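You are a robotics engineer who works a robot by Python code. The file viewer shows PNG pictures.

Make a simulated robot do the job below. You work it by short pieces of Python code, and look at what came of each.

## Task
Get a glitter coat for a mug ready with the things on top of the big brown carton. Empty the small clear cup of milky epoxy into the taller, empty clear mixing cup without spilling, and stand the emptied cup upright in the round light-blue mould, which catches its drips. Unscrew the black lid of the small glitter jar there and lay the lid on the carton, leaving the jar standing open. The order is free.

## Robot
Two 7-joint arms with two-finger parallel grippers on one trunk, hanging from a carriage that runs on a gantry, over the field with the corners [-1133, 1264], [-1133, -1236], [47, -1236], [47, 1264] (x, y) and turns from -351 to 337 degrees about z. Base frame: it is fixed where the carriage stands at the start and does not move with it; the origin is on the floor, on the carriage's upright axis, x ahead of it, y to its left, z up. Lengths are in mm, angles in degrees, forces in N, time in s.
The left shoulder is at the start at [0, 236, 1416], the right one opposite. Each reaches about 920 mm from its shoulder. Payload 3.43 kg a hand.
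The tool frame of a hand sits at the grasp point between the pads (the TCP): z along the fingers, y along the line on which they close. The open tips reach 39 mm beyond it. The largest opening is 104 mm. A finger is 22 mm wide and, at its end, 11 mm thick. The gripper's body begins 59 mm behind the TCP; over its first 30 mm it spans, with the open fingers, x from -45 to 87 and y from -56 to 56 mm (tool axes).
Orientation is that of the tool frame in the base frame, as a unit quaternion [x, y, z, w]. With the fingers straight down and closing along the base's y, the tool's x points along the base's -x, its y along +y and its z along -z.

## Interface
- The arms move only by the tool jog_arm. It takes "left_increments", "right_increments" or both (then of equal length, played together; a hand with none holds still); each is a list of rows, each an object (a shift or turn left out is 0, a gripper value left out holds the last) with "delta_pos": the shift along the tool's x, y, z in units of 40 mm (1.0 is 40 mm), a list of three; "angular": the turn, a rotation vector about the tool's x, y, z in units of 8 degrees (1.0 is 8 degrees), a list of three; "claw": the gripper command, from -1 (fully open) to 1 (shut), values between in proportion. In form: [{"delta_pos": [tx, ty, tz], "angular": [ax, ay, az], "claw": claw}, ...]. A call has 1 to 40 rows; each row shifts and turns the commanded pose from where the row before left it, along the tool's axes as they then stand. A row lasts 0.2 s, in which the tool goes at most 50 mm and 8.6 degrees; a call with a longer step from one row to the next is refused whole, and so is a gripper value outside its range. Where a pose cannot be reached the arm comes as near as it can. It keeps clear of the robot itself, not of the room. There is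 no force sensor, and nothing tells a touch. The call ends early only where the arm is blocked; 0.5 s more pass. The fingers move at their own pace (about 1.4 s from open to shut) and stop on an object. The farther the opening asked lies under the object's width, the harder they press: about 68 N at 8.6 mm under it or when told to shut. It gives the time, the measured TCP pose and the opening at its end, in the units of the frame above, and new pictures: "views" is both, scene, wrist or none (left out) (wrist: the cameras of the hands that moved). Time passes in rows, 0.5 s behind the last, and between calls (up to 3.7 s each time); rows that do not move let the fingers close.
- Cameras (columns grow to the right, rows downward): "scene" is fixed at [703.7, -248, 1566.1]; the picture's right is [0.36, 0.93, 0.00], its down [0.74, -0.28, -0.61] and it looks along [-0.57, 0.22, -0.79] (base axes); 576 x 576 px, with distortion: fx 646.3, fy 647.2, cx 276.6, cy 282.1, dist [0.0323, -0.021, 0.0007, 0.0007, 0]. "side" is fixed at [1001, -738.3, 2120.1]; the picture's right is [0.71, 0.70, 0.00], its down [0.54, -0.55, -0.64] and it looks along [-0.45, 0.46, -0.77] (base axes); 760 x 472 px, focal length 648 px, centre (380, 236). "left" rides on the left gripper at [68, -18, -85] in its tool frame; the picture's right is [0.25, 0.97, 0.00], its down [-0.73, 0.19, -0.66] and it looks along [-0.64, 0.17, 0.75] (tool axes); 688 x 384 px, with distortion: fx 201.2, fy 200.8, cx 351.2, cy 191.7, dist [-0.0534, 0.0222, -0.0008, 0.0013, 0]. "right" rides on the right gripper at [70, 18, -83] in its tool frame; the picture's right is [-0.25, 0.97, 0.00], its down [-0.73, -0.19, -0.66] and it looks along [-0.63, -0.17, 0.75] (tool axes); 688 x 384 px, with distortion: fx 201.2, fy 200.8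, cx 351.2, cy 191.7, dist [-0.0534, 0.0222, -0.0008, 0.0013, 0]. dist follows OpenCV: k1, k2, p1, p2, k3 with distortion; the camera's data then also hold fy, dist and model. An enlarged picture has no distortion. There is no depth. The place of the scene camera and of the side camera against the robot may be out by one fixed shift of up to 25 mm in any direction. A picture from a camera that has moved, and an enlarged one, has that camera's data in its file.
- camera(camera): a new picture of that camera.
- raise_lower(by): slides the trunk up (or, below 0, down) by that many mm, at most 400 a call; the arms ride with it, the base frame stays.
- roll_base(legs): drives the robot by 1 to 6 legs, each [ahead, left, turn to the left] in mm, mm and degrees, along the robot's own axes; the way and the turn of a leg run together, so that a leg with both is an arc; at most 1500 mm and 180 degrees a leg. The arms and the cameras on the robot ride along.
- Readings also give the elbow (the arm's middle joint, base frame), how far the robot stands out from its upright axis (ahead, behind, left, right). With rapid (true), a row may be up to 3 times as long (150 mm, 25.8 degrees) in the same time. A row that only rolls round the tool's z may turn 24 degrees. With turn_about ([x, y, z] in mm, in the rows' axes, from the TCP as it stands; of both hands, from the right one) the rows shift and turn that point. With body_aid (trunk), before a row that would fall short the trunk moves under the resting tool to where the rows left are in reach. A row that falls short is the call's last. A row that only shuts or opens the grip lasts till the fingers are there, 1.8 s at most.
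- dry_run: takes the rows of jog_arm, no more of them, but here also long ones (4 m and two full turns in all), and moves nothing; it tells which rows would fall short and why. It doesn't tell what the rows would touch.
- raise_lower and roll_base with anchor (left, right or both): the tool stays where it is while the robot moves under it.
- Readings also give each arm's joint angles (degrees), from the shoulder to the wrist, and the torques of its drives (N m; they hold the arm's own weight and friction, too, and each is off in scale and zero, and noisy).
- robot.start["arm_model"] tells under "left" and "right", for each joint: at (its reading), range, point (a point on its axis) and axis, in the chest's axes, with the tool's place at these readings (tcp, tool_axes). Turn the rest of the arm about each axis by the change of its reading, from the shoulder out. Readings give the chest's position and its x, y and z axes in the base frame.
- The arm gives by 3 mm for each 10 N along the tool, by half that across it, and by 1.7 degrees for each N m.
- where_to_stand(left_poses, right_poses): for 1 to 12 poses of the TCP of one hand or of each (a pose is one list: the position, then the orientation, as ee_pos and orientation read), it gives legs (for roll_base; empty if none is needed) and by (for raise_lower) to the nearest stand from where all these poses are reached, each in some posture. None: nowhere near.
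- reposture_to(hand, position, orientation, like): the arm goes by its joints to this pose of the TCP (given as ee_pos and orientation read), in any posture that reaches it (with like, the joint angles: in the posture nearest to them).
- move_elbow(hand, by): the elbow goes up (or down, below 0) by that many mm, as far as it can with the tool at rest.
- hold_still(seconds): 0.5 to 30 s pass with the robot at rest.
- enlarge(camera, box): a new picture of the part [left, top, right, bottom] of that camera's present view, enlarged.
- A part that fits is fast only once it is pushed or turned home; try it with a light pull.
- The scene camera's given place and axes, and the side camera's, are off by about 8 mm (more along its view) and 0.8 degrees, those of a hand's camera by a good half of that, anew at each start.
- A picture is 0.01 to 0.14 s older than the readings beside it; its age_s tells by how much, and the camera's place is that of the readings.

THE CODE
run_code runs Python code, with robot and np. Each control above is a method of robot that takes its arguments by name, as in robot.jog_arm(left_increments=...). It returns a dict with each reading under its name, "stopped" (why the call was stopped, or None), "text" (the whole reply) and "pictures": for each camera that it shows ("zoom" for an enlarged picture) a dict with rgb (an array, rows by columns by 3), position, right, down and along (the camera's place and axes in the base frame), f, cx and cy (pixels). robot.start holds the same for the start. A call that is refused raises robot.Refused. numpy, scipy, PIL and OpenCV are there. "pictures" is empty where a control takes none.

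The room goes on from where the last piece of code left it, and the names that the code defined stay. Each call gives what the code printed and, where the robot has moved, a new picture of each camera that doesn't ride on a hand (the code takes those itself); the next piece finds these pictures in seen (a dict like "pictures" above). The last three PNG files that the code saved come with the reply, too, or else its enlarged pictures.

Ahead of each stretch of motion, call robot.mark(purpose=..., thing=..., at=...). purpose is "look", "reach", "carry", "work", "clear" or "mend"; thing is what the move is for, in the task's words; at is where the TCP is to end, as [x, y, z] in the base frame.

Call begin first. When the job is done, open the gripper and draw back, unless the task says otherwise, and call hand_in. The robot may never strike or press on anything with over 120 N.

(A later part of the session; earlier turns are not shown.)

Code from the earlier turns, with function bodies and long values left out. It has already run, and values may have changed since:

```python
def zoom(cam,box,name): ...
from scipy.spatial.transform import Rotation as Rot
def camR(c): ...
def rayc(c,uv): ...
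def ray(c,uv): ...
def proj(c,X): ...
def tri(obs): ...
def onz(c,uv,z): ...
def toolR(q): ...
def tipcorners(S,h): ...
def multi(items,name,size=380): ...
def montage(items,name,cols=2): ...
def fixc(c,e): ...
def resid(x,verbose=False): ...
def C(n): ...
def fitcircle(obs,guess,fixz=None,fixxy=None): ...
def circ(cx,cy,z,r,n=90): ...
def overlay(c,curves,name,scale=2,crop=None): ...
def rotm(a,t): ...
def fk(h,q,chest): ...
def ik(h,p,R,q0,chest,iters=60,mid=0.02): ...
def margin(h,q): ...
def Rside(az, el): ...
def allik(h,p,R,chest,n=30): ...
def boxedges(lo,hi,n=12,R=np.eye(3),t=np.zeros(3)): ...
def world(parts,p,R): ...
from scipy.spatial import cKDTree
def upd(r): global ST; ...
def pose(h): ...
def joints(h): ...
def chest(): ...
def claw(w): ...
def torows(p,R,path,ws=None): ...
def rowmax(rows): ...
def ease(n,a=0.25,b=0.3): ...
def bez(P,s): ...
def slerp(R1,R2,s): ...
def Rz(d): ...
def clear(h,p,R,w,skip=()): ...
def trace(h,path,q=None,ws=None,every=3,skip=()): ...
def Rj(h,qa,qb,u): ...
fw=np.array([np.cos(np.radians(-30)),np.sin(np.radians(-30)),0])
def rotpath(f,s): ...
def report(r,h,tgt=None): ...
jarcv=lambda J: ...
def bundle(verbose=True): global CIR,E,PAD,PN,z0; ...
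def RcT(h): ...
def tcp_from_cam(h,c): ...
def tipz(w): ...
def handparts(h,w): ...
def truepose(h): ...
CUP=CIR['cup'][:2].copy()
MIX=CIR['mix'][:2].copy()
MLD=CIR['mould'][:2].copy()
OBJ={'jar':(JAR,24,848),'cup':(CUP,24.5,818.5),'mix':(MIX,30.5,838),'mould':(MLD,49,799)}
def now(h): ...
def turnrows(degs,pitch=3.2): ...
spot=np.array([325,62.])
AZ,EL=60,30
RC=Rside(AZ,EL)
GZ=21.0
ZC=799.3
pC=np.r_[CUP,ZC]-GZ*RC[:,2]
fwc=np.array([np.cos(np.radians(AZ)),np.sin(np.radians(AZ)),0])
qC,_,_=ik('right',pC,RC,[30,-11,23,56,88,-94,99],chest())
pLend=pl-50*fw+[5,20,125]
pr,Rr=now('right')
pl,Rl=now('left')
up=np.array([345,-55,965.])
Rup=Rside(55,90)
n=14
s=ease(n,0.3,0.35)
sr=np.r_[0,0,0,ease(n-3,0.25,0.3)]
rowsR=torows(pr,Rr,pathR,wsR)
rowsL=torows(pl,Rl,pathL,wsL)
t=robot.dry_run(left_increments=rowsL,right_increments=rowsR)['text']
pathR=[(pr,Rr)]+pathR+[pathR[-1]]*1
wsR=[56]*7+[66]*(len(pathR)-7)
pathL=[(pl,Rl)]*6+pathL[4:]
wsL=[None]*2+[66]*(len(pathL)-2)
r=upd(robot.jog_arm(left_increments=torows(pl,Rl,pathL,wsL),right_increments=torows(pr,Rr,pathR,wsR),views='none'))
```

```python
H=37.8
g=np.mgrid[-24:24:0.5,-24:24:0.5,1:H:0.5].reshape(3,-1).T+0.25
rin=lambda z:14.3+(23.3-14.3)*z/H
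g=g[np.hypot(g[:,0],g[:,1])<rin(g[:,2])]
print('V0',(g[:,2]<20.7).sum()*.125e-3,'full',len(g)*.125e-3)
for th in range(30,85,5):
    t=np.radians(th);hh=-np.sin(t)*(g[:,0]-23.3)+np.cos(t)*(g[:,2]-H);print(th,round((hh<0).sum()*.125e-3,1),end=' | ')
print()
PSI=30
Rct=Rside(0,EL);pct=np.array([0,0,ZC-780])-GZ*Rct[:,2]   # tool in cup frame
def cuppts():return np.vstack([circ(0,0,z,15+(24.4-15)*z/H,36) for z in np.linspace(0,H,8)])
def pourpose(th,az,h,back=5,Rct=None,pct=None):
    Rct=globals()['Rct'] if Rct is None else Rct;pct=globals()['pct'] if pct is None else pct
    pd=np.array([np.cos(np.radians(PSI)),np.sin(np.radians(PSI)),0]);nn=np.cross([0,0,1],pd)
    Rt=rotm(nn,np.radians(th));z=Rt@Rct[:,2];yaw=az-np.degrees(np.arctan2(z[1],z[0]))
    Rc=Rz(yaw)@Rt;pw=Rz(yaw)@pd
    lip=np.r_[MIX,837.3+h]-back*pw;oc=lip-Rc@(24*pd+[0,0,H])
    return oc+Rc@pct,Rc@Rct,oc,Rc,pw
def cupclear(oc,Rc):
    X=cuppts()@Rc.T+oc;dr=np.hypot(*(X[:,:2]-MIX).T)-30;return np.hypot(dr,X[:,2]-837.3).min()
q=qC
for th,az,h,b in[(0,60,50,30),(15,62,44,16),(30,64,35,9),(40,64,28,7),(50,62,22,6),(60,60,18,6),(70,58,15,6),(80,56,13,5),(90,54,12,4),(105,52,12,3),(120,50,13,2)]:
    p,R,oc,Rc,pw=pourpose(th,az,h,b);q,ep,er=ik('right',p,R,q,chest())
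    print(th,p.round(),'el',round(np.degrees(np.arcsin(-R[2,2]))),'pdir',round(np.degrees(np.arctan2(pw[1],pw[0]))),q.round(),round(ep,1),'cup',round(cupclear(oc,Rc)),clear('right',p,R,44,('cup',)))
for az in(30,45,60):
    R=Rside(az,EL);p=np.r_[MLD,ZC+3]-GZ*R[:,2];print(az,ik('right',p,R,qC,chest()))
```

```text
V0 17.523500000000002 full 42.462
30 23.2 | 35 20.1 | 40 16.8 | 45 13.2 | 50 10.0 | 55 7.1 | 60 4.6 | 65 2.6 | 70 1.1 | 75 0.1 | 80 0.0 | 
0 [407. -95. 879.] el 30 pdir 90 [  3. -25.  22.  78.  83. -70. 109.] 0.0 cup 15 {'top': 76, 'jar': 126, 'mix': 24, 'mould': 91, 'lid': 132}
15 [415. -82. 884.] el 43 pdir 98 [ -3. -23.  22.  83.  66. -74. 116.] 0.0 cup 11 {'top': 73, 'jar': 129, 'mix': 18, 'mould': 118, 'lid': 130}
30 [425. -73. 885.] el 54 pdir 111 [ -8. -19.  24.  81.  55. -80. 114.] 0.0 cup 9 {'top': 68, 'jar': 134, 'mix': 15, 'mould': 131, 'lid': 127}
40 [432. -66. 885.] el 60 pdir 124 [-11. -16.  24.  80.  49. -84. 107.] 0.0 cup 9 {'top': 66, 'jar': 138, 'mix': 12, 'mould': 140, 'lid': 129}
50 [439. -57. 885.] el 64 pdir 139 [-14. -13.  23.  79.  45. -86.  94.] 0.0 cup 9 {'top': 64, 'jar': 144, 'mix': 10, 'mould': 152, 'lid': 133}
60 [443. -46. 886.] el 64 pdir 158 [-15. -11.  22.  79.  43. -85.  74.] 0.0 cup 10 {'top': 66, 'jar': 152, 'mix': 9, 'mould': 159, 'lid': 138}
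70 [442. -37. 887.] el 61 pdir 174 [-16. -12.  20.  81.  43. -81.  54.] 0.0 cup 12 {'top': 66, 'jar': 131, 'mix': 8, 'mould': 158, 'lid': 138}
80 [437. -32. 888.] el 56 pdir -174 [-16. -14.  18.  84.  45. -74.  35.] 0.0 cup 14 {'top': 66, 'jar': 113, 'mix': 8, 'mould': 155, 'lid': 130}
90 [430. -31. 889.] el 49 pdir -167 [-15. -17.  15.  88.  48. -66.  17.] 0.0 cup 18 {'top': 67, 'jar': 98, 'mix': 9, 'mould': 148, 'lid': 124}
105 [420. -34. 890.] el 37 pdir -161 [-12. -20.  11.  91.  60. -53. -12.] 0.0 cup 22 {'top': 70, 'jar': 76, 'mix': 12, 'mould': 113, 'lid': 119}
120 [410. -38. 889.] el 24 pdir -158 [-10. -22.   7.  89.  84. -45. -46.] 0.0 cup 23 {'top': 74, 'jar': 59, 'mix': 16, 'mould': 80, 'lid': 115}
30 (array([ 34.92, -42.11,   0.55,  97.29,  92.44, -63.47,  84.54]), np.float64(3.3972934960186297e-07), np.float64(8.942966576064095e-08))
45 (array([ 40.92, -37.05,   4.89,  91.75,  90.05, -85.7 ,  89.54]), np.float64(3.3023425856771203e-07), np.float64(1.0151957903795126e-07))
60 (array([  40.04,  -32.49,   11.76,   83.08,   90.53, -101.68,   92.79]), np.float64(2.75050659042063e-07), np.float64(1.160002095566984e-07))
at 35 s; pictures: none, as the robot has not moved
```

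```python
preC=pC-55*fwc+[0,0,135]
qb,_,_=ik('right',preC,RC,qC,chest());print(preC,qb)
robot.mark(purpose='reach',thing='small clear cup of milky epoxy',at=[float(v) for v in pC])
try:
    r=upd(robot.reposture_to(hand='right',position=[float(v) for v in preC],orientation=[float(v) for v in Rot.from_matrix(RC).as_quat()],like=[float(v) for v in qb]))
    report(r,'right',(preC,RC));print(r['text'])
except robot.Refused as e:print('refused',e)
```

```text
[ 390.19 -308.4   944.8 ] [  37.98  -28.04   46.55   63.     96.33 -113.18  115.83]
t 40.7 stopped None right [ 389.3 -308.2  944.8] w 66.2 q [  38.3  -28.3   47.5   61.8   96.5 -113.2  115.1] chest [   0.1    0.1 1429.9]
  err [-0.89  0.2   0.  ] [ 0.19 -0.25  0.18]
t: 40.7
left_ee_pos: [190.9, 48.4, 935.3]
left_orientation: [0.776, -0.211, 0.574, 0.154]
left_grip_width: 66.9
left_joint angles: [-80.6, -58.5, 11.7, 109.1, 73.4, 55.4, 97.4]
left_joint torques: [0.0, -6.24, 4.41, 9.75, -0.86, -0.05, -0.19]
left_elbow: [-38.3, 465.0, 1207.3]
right_ee_pos: [389.3, -308.2, 944.8]
right_orientation: [0.748, 0.434, 0.435, -0.251]
right_grip_width: 66.2
right_joint angles: [38.3, -28.3, 47.5, 61.8, 96.5, -113.2, 115.1]
right_joint torques: [-1.3, 8.19, 14.17, 9.15, 0.95, 0.52, 0.03]
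right_elbow: [11.7, -244.6, 1150.3]
trunk travel left (down, up): [-602.0, 38.0]
robot x, y, heading: [-2.7, -1.3, -0.2]
stands out: [445.0, 148.0, 537.0, 526.0]
chest position: [0.1, 0.1, 1429.9]
chest axes: [[1.0, 0.0, 0.0], [0.0, 1.0, 0.0], [0.0, 0.0, 1.0]]
at 41 s; pictures: scene, side
```

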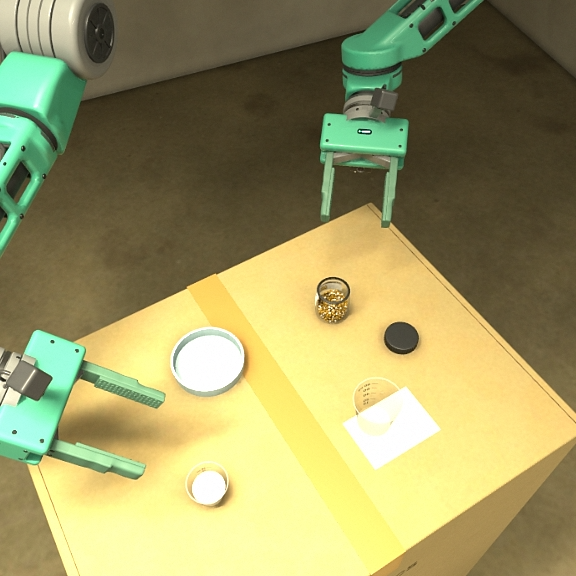

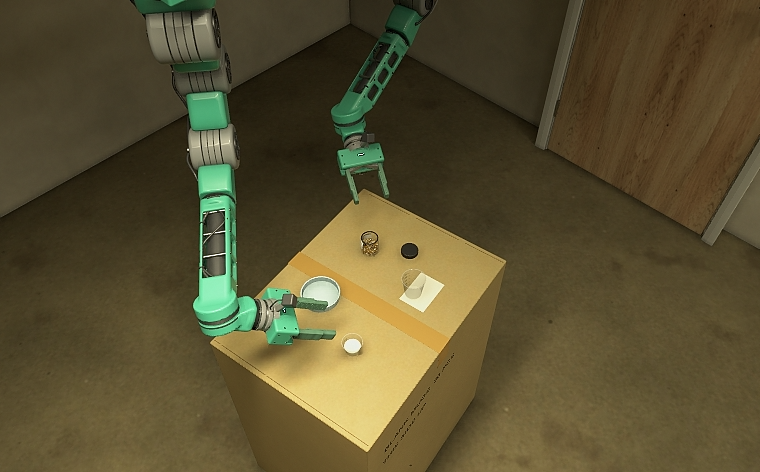

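```python
zoom('right',[290,90,410,200],'r_cup9')
cupcv=lambda c:[circ(*c,817.8,24.3),circ(*c,780,15),circ(*c,800.6,19)]
overlay(C('r_cup9'),cupcv(CUP),'o1',2)
overlay(C('l_cup2'),cupcv(CUP)+[circ(*CUP,812,22.2)],'o2',4,(250,110,500,370))
print(now('right')[0]-preC)
```

```text
r_cup9 (382, 688, 3) {'position': array([ 388. , -349.6, 1046.7]), 'right': array([ 0.78, -0.59, -0.22]), 'down': array([-0.63, -0.71, -0.31]), 'along': array([ 0.03,  0.38, -0.93]), 'f': 686.6, 'cx': 348.5, 'cy': 353.3, 'age_s': 0.027}
[1.5  0.84 0.61]
at 41 s; pictures: r_cup9.png, o1.png, o2.png
```

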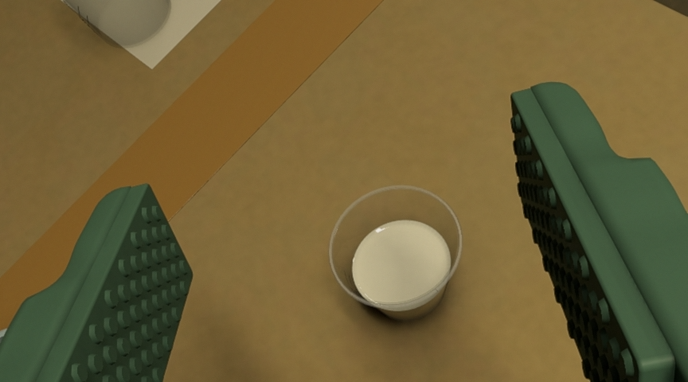

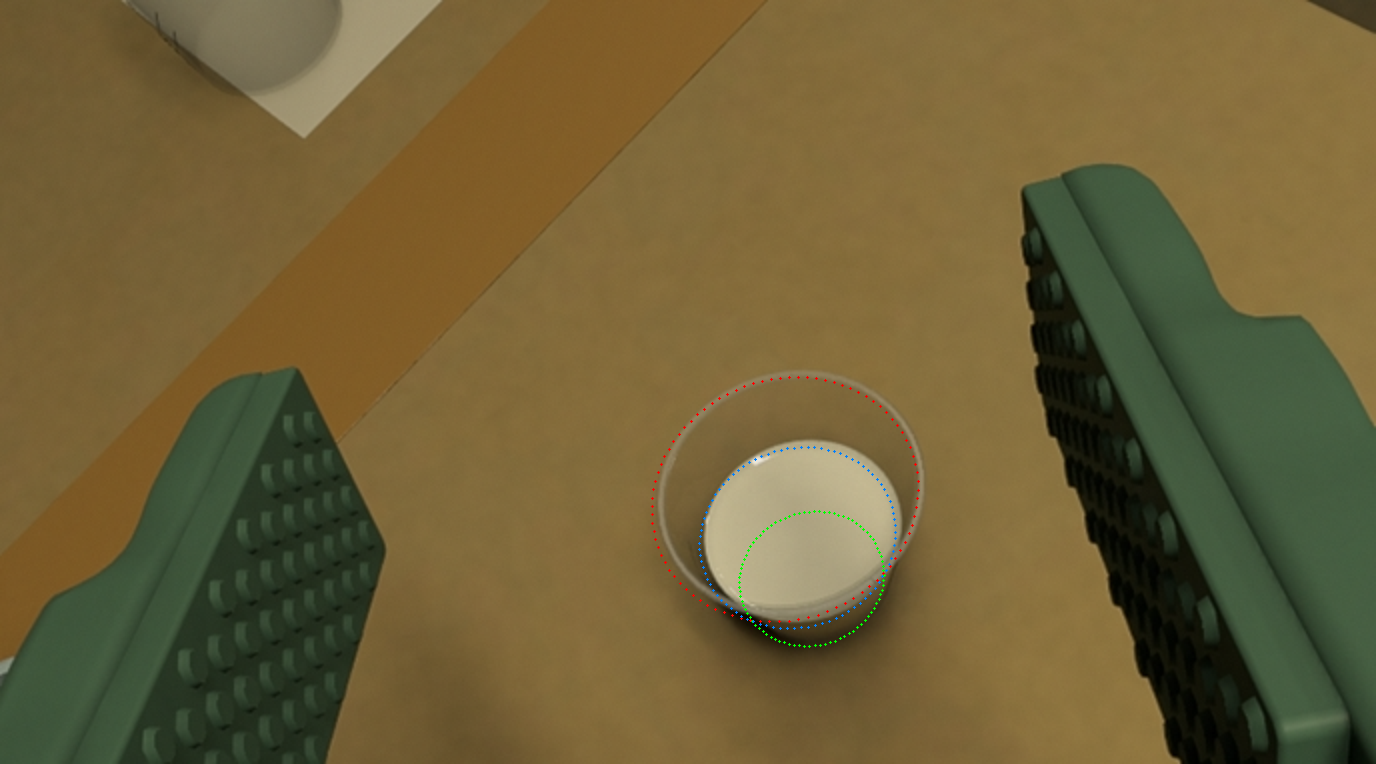

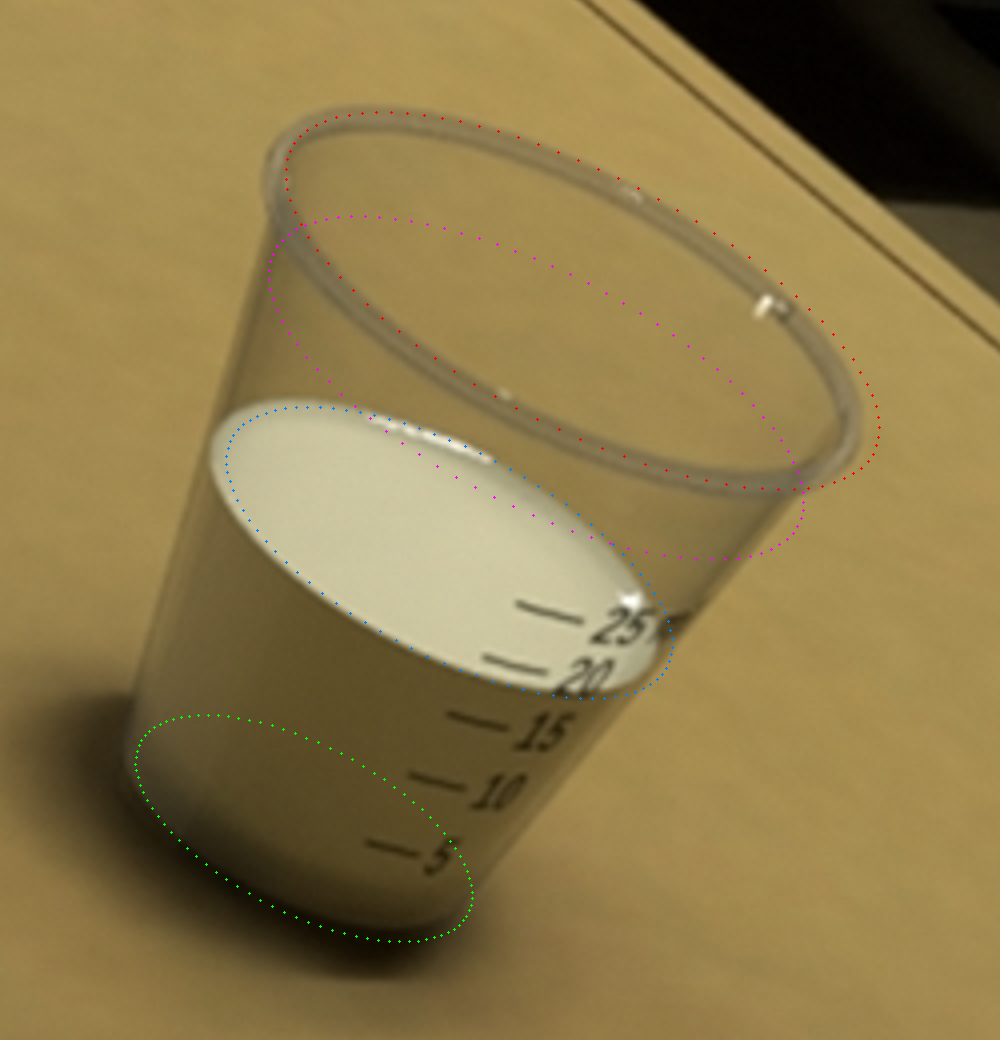

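```python
def best(h):
    p1,R1=pose(h);p2,R2=now(h);return (p1+p2)/2,slerp(R1,R2,0.5)
pr,Rr=best('right');print(pr-preC)
n=13;s=ease(n,0.22,0.55)
pathR=[(bez([pr,pC-62*fwc+[0,0,55],pC-35*RC[:,2],pC],a),slerp(Rr,RC,a)) for a in s]
trace('right',pathR,ws=[66]*n,every=1)
rows=torows(pr,Rr,pathR);print(rowmax(rows))
t=robot.dry_run(right_increments=rows)['text'];print(t)
if t.startswith('every row is in reach'):
    r=upd(robot.jog_arm(right_increments=rows,views='none'));report(r,'right',(pC,RC));print(now('right')[0]-pC)
    zoom('right',[270,90,430,220],'r_10');overlay(C('r_10'),cupcv(CUP),'o1',2);zoom('scene',[150,440,250,540],'s_10');zoom('side',[305,305,385,375],'d_10')
```

```text
[0.31 0.52 0.31]
0 [ 390. -308.  940.] [  38.  -29.   50.   58.   96. -112.  113.] err 0.0 0.0 {'top': 134, 'jar': 271, 'cup': 102, 'mix': 228, 'mould': 139, 'lid': 331}
1 [ 390. -309.  925.] [  38.  -28.   51.   55.   95. -110.  110.] err 0.0 0.0 {'top': 119, 'jar': 267, 'cup': 89, 'mix': 222, 'mould': 127, 'lid': 325}
2 [ 390. -308.  903.] [  38.  -26.   50.   50.   94. -108.  106.] err 0.0 0.0 {'top': 97, 'jar': 261, 'cup': 69, 'mix': 214, 'mould': 110, 'lid': 317}
3 [ 392. -305.  880.] [  38.  -23.   46.   47.   93. -105.  102.] err 0.0 0.0 {'top': 75, 'jar': 256, 'cup': 49, 'mix': 206, 'mould': 95, 'lid': 307}
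4 [ 395. -299.  861.] [  37.  -20.   44.   45.   92. -102.   99.] err 0.0 0.0 {'top': 56, 'jar': 251, 'cup': 33, 'mix': 198, 'mould': 85, 'lid': 298}
5 [ 399. -292.  845.] [ 35. -18.  40.  43.  91. -99.  97.] err 0.0 0.0 {'top': 40, 'jar': 247, 'cup': 21, 'mix': 189, 'mould': 80, 'lid': 289}
6 [ 404. -285.  833.] [ 34. -15.  36.  43.  91. -97.  95.] err 0.0 0.0 {'top': 27, 'jar': 243, 'cup': 12, 'mix': 181, 'mould': 77, 'lid': 281}
7 [ 408. -278.  824.] [ 33. -13.  33.  43.  90. -95.  94.] err 0.0 0.0 {'top': 19, 'jar': 239, 'cup': 9, 'mix': 174, 'mould': 74, 'lid': 274}
8 [ 411. -272.  818.] [ 32. -11.  30.  44.  90. -94.  93.] err 0.0 0.0 {'top': 13, 'jar': 236, 'cup': 8, 'mix': 167, 'mould': 74, 'lid': 268}
9 [ 414. -267.  814.] [ 31. -10.  28.  45.  90. -92.  93.] err 0.0 0.0 {'top': 9, 'jar': 233, 'cup': 8, 'mix': 162, 'mould': 74, 'lid': 264}
10 [ 416. -264.  812.] [ 30.  -9.  26.  45.  90. -92.  93.] err 0.0 0.0 {'top': 6, 'jar': 232, 'cup': 9, 'mix': 158, 'mould': 74, 'lid': 261}
11 [ 417. -261.  810.] [ 30.  -9.  25.  46.  90. -91.  93.] err 0.0 0.0 {'top': 5, 'jar': 231, 'cup': 9, 'mix': 156, 'mould': 74, 'lid': 259}
12 [ 418. -261.  810.] [ 30.  -9.  25.  46.  90. -91.  93.] err 0.0 0.0 {'top': 4, 'jar': 230, 'cup': 9, 'mix': 155, 'mould': 74, 'lid': 258}
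(np.float64(22.71077949556258), np.float64(0.04215772563387943))
every row is in reach
t 44.0 stopped None right [ 415.8 -260.1  810. ] w 65.8 q [ 29.8 -11.3  30.2  43.9  89.8 -91.6  93.6] chest [  -0.5    0.1 1423.1]
  err [-1.89  0.67  0.2 ] [-0.09  0.36  0.09]
[-1.54 -0.58  0.19]
r_10 (382, 688, 3) {'position': array([ 413.4, -302.9,  911.5]), 'right': array([ 0.77, -0.59, -0.22]), 'down': array([-0.63, -0.71, -0.3 ]), 'along': array([ 0.02,  0.37, -0.93]), 'f': 580.3, 'cx': 348.0, 'cy': 299.3, 'age_s': 0.049}
s_10 (576, 576, 3) {'position': array([ 703.7, -248. , 1566.1]), 'right': array([0.36, 0.93, 0.  ]), 'down': array([ 0.74, -0.28, -0.61]), 'along': array([-0.57,  0.22, -0.79]), 'f': 3733.4, 'cx': 729.0, 'cy': -906.0, 'age_s': 0.098}
d_10 (472, 760, 3) {'position': array([1001. , -738.3, 2120.1]), 'right': array([0.71, 0.7 , 0.  ]), 'down': array([ 0.54, -0.55, -0.64]), 'along': array([-0.45,  0.46, -0.77]), 'f': 4372.1, 'cx': 616.0, 'cy': -465.3, 'age_s': 0.094}
at 44 s; pictures: scene, side, o1.png, s_10.png, d_10.png
```

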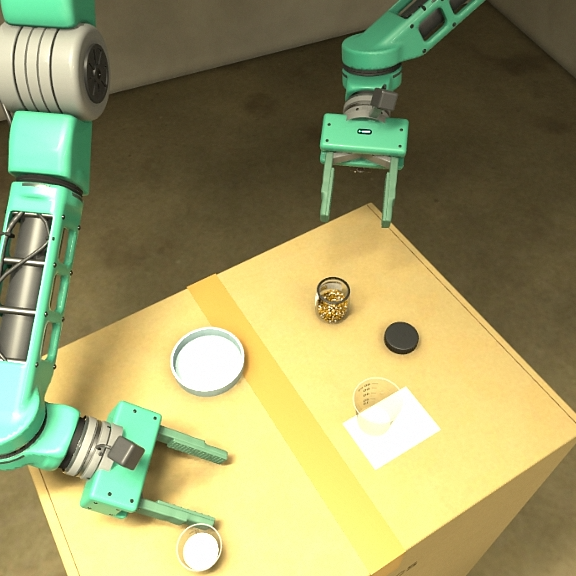

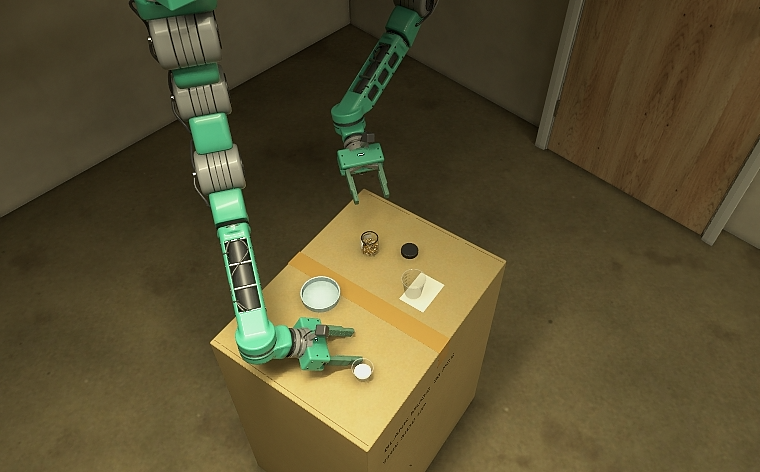

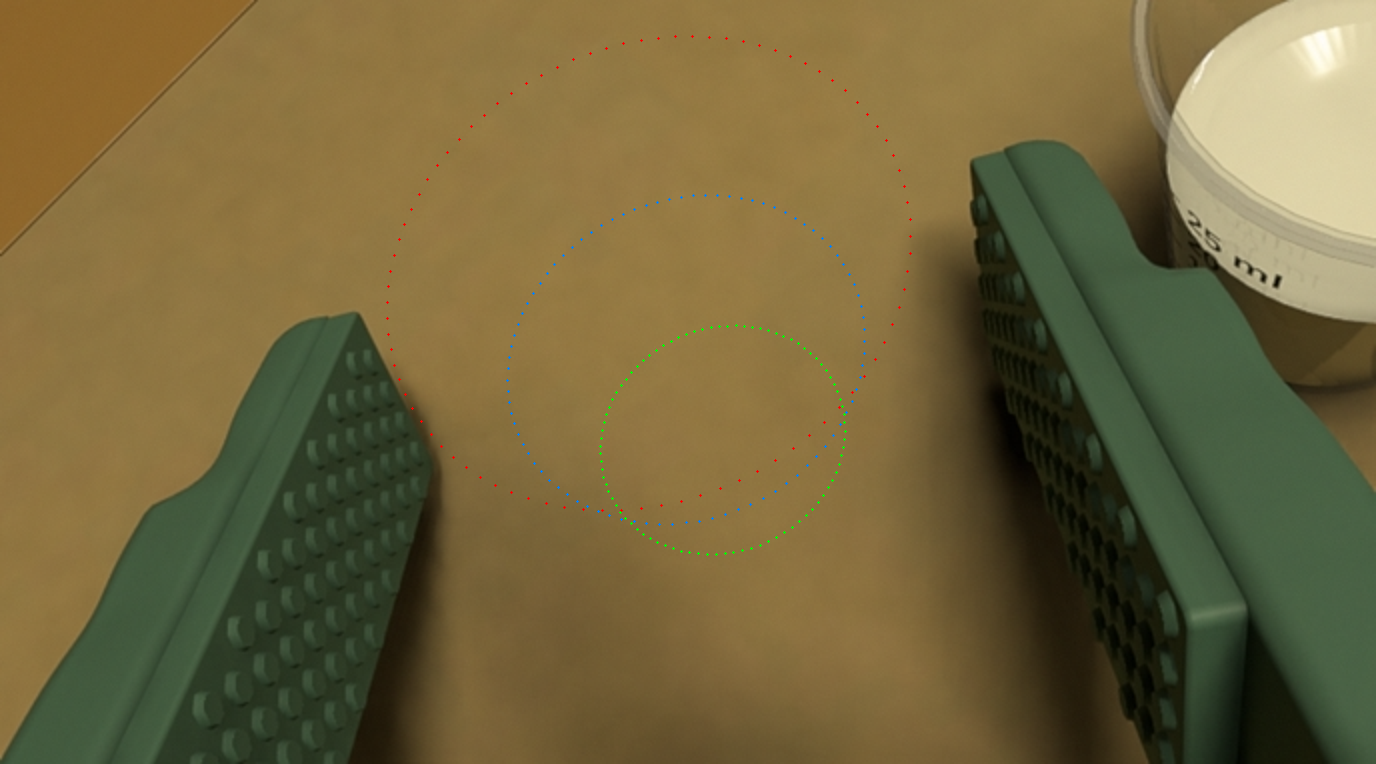

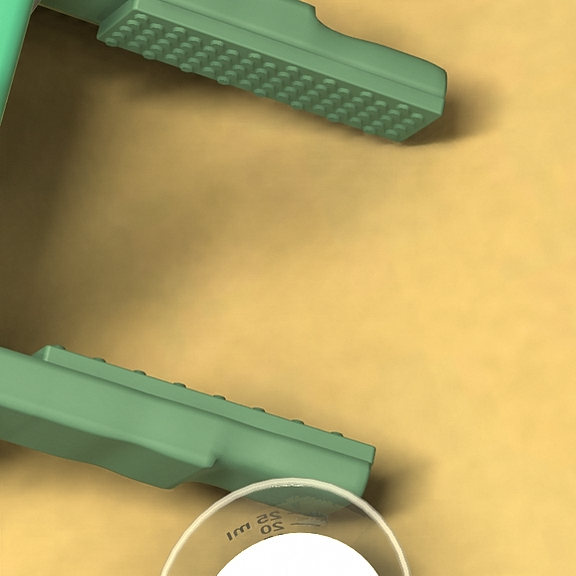

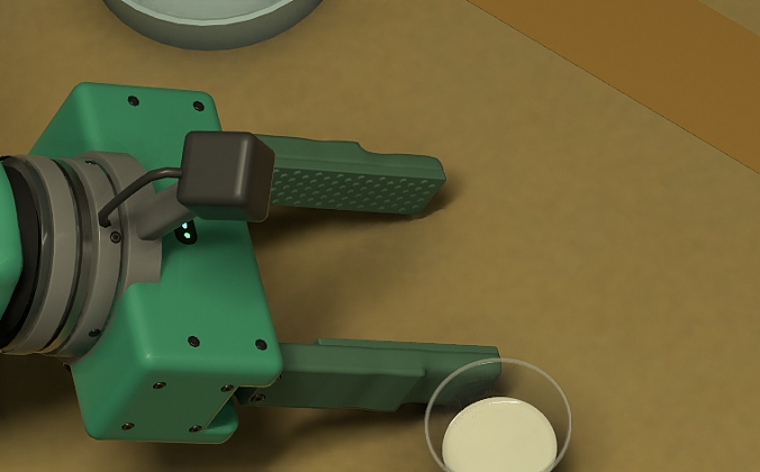

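```python
zoom('scene',[150,480,246,576],'s_11');zoom('side',[325,335,400,395],'d_11');zoom('right',[380,40,540,170],'r_11');
```

```text
s_11 (576, 576, 3) {'position': array([ 703.7, -248. , 1566.1]), 'right': array([0.36, 0.93, 0.  ]), 'down': array([ 0.74, -0.28, -0.61]), 'along': array([-0.57,  0.22, -0.79]), 'f': 3892.9, 'cx': 759.7, 'cy': -1182.7, 'age_s': 0.098}
d_11 (472, 760, 3) {'position': array([1001. , -738.3, 2120.1]), 'right': array([0.71, 0.7 , 0.  ]), 'down': array([ 0.54, -0.55, -0.64]), 'along': array([-0.45,  0.46, -0.77]), 'f': 5100.8, 'cx': 517.7, 'cy': -778.8, 'age_s': 0.094}
r_11 (382, 688, 3) {'position': array([ 413.4, -302.9,  911.5]), 'right': array([ 0.77, -0.59, -0.22]), 'down': array([-0.63, -0.71, -0.3 ]), 'along': array([ 0.02,  0.37, -0.93]), 'f': 572.5, 'cx': 26.7, 'cy': 444.2, 'age_s': 0.049}
at 44 s; pictures: s_11.png, d_11.png, r_11.png
```

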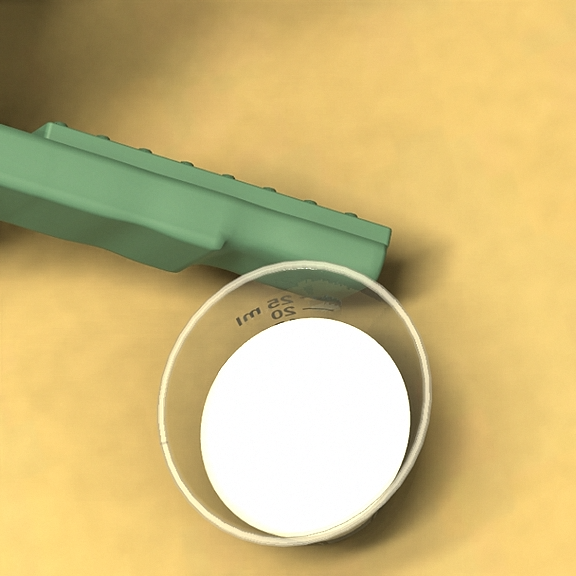

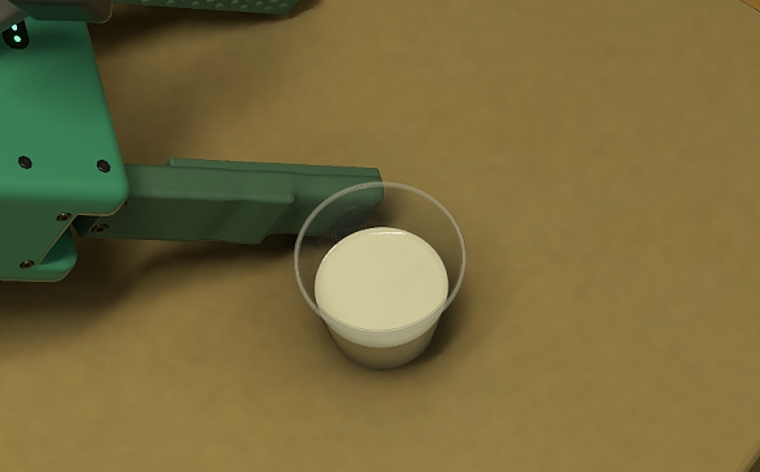

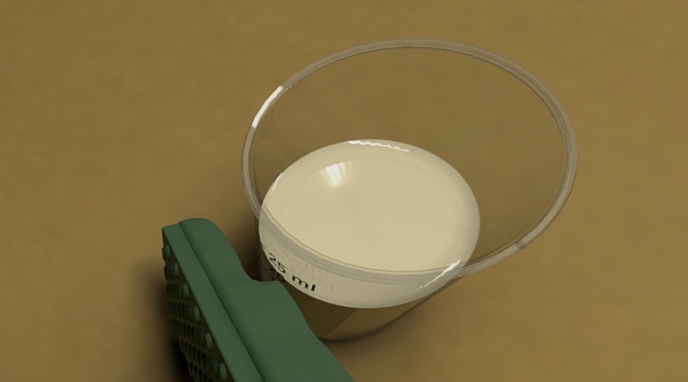

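```python
obs={'s_11':[(158,415),(305,260),(432,390),(288,546)],'d_11':[(295,258),(381,181),(466,258),(381,332)],'r_11':[(241,165),(410,39),(578,165),(405,285)]}
cr,e=fitcircle(obs,[490,-275,818,24.3]);print(cr,e)
print('fixed cams',fitcircle({k:obs[k] for k in('s_11','d_11')},[490,-275,818,24.3],fixz=817.8),'hand',fitcircle({'r_11':obs['r_11']},[490,-275,818,24.3],fixz=817.8))
print('liq',fitcircle({'s_11':[(201,440),(318,318),(410,418)],'d_11':[(315,287),(382,227),(448,287)],'r_11':[(259,222),(372,139),(480,222)]},[490,-275,801,19]))
CUP2=cr[:2].copy();print('moved',CUP2-CUP)
pr,Rr=best('right');print(pr,'cup in tool',Rr.T@(np.r_[CUP2,ZC]-pr))
OBJ['cup']=(CUP2,24.5,818.5);print(clear('right',pr,Rr,66))
for az in(60,50,45):
    R=Rside(az,EL);print(az,ik('right',np.r_[CUP2,ZC]-GZ*R[:,2],R,joints('right'),chest()))
```

```text
[ 489.84 -274.8   817.22   24.42] 1.2350175093474967
fixed cams (array([ 490.12, -274.49,  817.8 ,   24.23]), np.float64(0.7269650942671113)) hand (array([ 489.21, -275.78,  817.8 ,   24.54]), np.float64(0.06337770633421513))
liq (array([ 490.09, -274.86,  800.34,   19.06]), np.float64(0.3930921243990504))
moved [ 63.06 -29.78]
[ 415.97 -260.72  809.99] cup in tool [ 3.43 71.08 26.54]
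{'top': 4, 'jar': 229, 'cup': 3, 'mix': 156, 'mould': 72, 'lid': 258}
60 (array([ 29.04,  11.88,  11.74,  37.51,  90.  , -89.69,  91.33]), np.float64(0.0002451985875408958), np.float64(0.00028481842084703387))
50 (array([ 28.52,   0.4 ,  18.99,  43.63,  89.36, -79.98,  93.57]), np.float64(1.2870503766308343e-07), np.float64(8.33374438068729e-08))
45 (array([ 27.89,  -4.4 ,  21.57,  46.38,  88.83, -74.46,  94.27]), np.float64(7.522523890205457e-08), np.float64(6.070854351865885e-08))
at 44 s; pictures: none, as the robot has not moved
```

```python
CUP=np.array([489.8,-274.9]);OBJ['cup']=(CUP,24.5,818.5)
AZ=52;RC=Rside(AZ,EL);pC=np.r_[CUP,ZC]-GZ*RC[:,2]
behind=pC-52*RC[:,2]+[0,0,4]
n=13;s=ease(n,0.3,0.35)
b1=pr-55*Rr[:,2]-10*Rr[:,1]
ctrl=[pr,b1,b1-15*Rr[:,2]+[0,0,8],behind-18*RC[:,2]+[0,0,6],behind]
pathR=[(bez(ctrl,a),slerp(Rr,RC,np.clip((a-0.3)/0.6,0,1))) for a in s]
wsR=[66]*7+[72]*(n-7)
trace('right',pathR,ws=wsR,every=1)
rows=torows(pr,Rr,pathR,[None]*7+wsR[7:]);print(rowmax(rows))
t=robot.dry_run(right_increments=rows)['text'];print(t)
```

```text
0 [ 414. -263.  812.] [ 30. -11.  29.  46.  90. -92.  94.] err 0.0 0.0 {'top': 6, 'jar': 230, 'cup': 3, 'mix': 158, 'mould': 71, 'lid': 260}
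1 [ 409. -269.  816.] [ 31. -13.  30.  47.  90. -94.  95.] err 0.0 0.0 {'top': 10, 'jar': 232, 'cup': 5, 'mix': 164, 'mould': 70, 'lid': 264}
2 [ 402. -278.  823.] [ 33. -14.  31.  48.  90. -96.  96.] err 0.0 0.0 {'top': 17, 'jar': 236, 'cup': 9, 'mix': 174, 'mould': 69, 'lid': 272}
3 [ 396. -288.  832.] [ 35. -15.  33.  49.  91. -99.  98.] err 0.0 0.0 {'top': 26, 'jar': 242, 'cup': 16, 'mix': 186, 'mould': 72, 'lid': 282}
4 [ 395. -299.  839.] [  36.  -16.   34.   49.   91. -101.   99.] err 0.0 0.0 {'top': 34, 'jar': 250, 'cup': 24, 'mix': 196, 'mould': 78, 'lid': 293}
5 [ 399. -308.  845.] [  37.  -16.   36.   49.   91. -100.  100.] err 0.0 0.0 {'top': 39, 'jar': 261, 'cup': 28, 'mix': 204, 'mould': 88, 'lid': 303}
6 [ 408. -316.  848.] [ 37. -15.  35.  48.  91. -99. 100.] err 0.0 0.0 {'top': 42, 'jar': 272, 'cup': 30, 'mix': 210, 'mould': 101, 'lid': 313}
7 [ 421. -322.  849.] [ 37. -13.  35.  47.  91. -97. 100.] err 0.0 0.0 {'top': 43, 'jar': 281, 'cup': 29, 'mix': 212, 'mould': 112, 'lid': 319}
8 [ 434. -326.  848.] [ 37. -11.  34.  45.  90. -95. 100.] err 0.0 0.0 {'top': 42, 'jar': 292, 'cup': 29, 'mix': 215, 'mould': 124, 'lid': 326}
9 [ 443. -327.  845.] [ 36.  -9.  33.  44.  90. -93.  99.] err 0.0 0.0 {'top': 39, 'jar': 298, 'cup': 29, 'mix': 216, 'mould': 131, 'lid': 329}
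10 [ 448. -327.  843.] [ 35.  -8.  32.  43.  90. -92.  98.] err 0.0 0.0 {'top': 36, 'jar': 301, 'cup': 28, 'mix': 216, 'mould': 134, 'lid': 329}
11 [ 450. -325.  841.] [ 35.  -7.  31.  44.  90. -91.  98.] err 0.0 0.0 {'top': 34, 'jar': 301, 'cup': 26, 'mix': 214, 'mould': 135, 'lid': 329}
12 [ 451. -325.  840.] [ 35.  -7.  30.  44.  90. -91.  98.] err 0.0 0.0 {'top': 34, 'jar': 301, 'cup': 25, 'mix': 214, 'mould': 135, 'lid': 328}
(np.float64(14.953097048068242), np.float64(1.5346499894083125))
every row is in reach
at 44 s; pictures: scene, side
```

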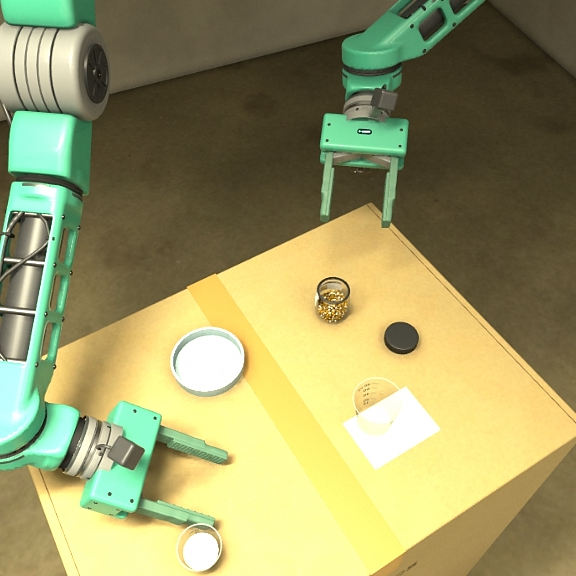

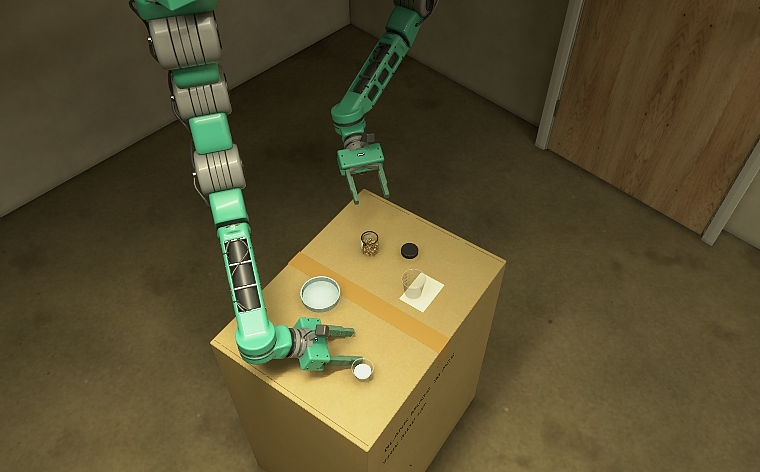

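```python
robot.mark(purpose='mend',thing='small clear cup of milky epoxy',at=[float(v) for v in behind])
r=upd(robot.jog_arm(right_increments=rows,views='none'));report(r,'right',(behind,RC));print(now('right')[0]-behind)
zoom('right',[270,50,430,200],'r_12');overlay(C('r_12'),cupcv(CUP),'o1',2);zoom('scene',[130,456,250,576],'s_12');overlay(C('s_12'),cupcv(CUP),'o2',1)
```

```text
t 47.2 stopped None right [ 452.4 -325.2  839.4] w 71.6 q [ 34.9  -7.2  31.6  42.2  89.8 -90.5  97.6] chest [  -0.5    0.1 1423.1]
  err [ 1.52 -0.48 -0.4 ] [-0.06 -0.06 -0.16]
[ 1.31 -0.42 -1.64]
r_12 (382, 688, 3) {'position': array([ 443. , -366. ,  939.6]), 'right': array([ 0.68, -0.7 , -0.22]), 'down': array([-0.73, -0.62, -0.3 ]), 'along': array([ 0.08,  0.37, -0.93]), 'f': 498.6, 'cx': 347.8, 'cy': 361.2, 'age_s': 0.041}
s_12 (576, 576, 3) {'position': array([ 703.7, -248. , 1566.1]), 'right': array([0.36, 0.93, 0.  ]), 'down': array([ 0.74, -0.28, -0.61]), 'along': array([-0.57,  0.22, -0.79]), 'f': 3111.6, 'cx': 703.6, 'cy': -830.4, 'age_s': 0.057}
at 47 s; pictures: scene, side, o1.png, s_12.png, o2.png
```

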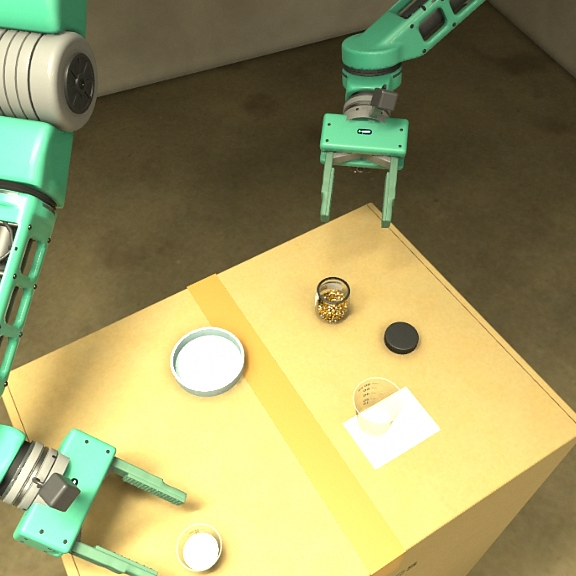

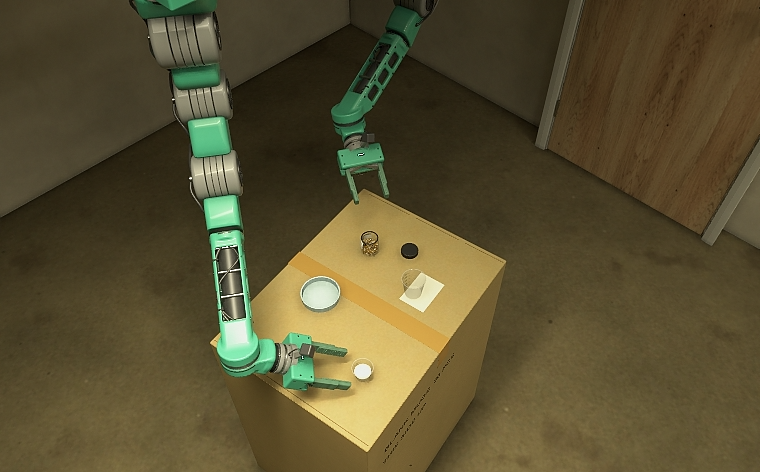

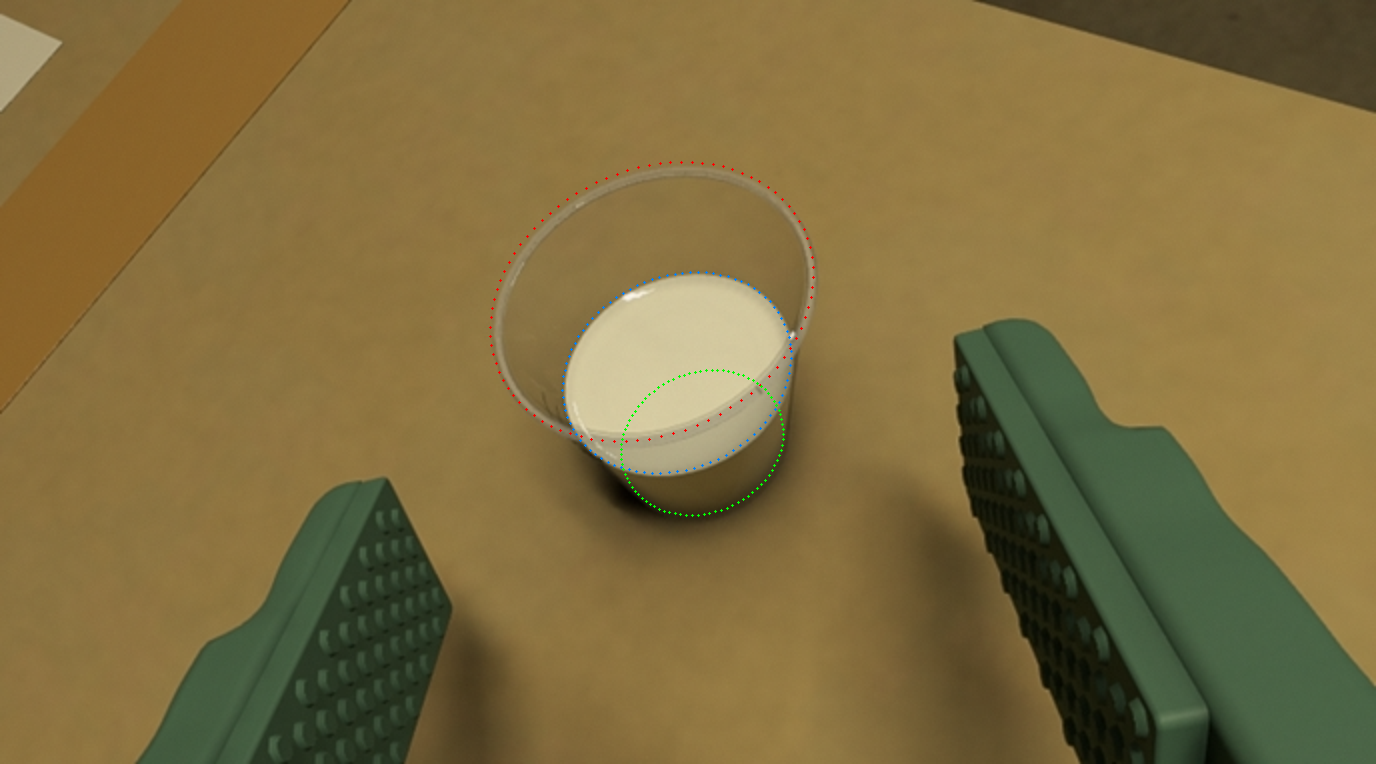

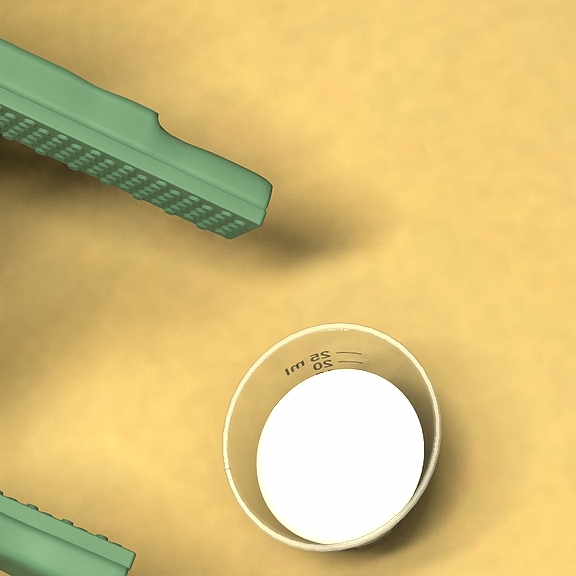

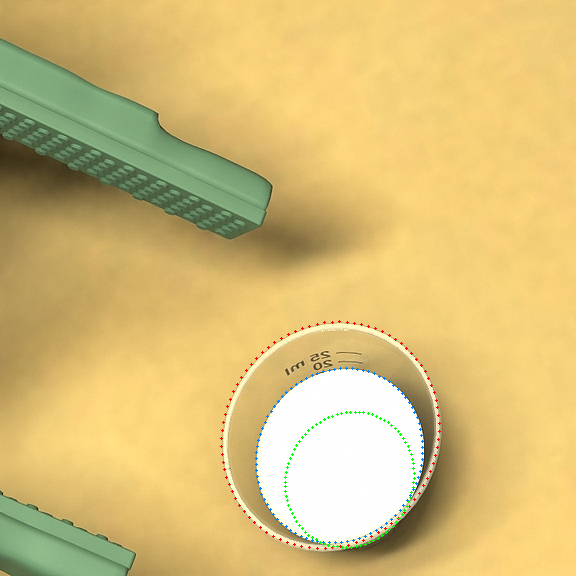

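```python
pr,Rr=best('right')
n=7;s=ease(n,0.3,0.55)
pathR=[(bez([pr,pC-20*RC[:,2],pC],a),slerp(Rr,RC,a)) for a in s]
robot.mark(purpose='reach',thing='small clear cup of milky epoxy',at=[float(v) for v in pC])
r=upd(robot.jog_arm(right_increments=torows(pr,Rr,pathR),views='none'));report(r,'right',(pC,RC));print(now('right')[0]-pC)
zoom('right',[270,80,430,220],'r_13');overlay(C('r_13'),cupcv(CUP),'o1',2);zoom('scene',[130,456,250,576],'s_13');zoom('side',[320,335,400,400],'d_13');
```

```text
t 49.0 stopped None right [ 477.4 -289.8  811.8] w 72.5 q [ 28.8  -0.8  25.8  36.8  89.7 -81.5  92. ] chest [  -0.5    0.1 1423.1]
  err [-1.2  -0.57  2.  ] [-0.06 -0.06 -0.16]
[-0.67  0.95  3.02]
r_13 (382, 688, 3) {'position': array([ 468.6, -329. ,  914.3]), 'right': array([ 0.68, -0.7 , -0.22]), 'down': array([-0.73, -0.62, -0.3 ]), 'along': array([ 0.08,  0.36, -0.93]), 'f': 537.6, 'cx': 347.9, 'cy': 305.4, 'age_s': 0.029}
s_13 (576, 576, 3) {'position': array([ 703.7, -248. , 1566.1]), 'right': array([0.36, 0.93, 0.  ]), 'down': array([ 0.74, -0.28, -0.61]), 'along': array([-0.57,  0.22, -0.79]), 'f': 3111.6, 'cx': 703.6, 'cy': -830.4, 'age_s': 0.045}
d_13 (472, 760, 3) {'position': array([1001. , -738.3, 2120.1]), 'right': array([0.71, 0.7 , 0.  ]), 'down': array([ 0.54, -0.55, -0.64]), 'along': array([-0.45,  0.46, -0.77]), 'f': 4708.4, 'cx': 525.2, 'cy': -718.9, 'age_s': 0.041}
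at 49 s; pictures: scene, side, o1.png, s_13.png, d_13.png
```

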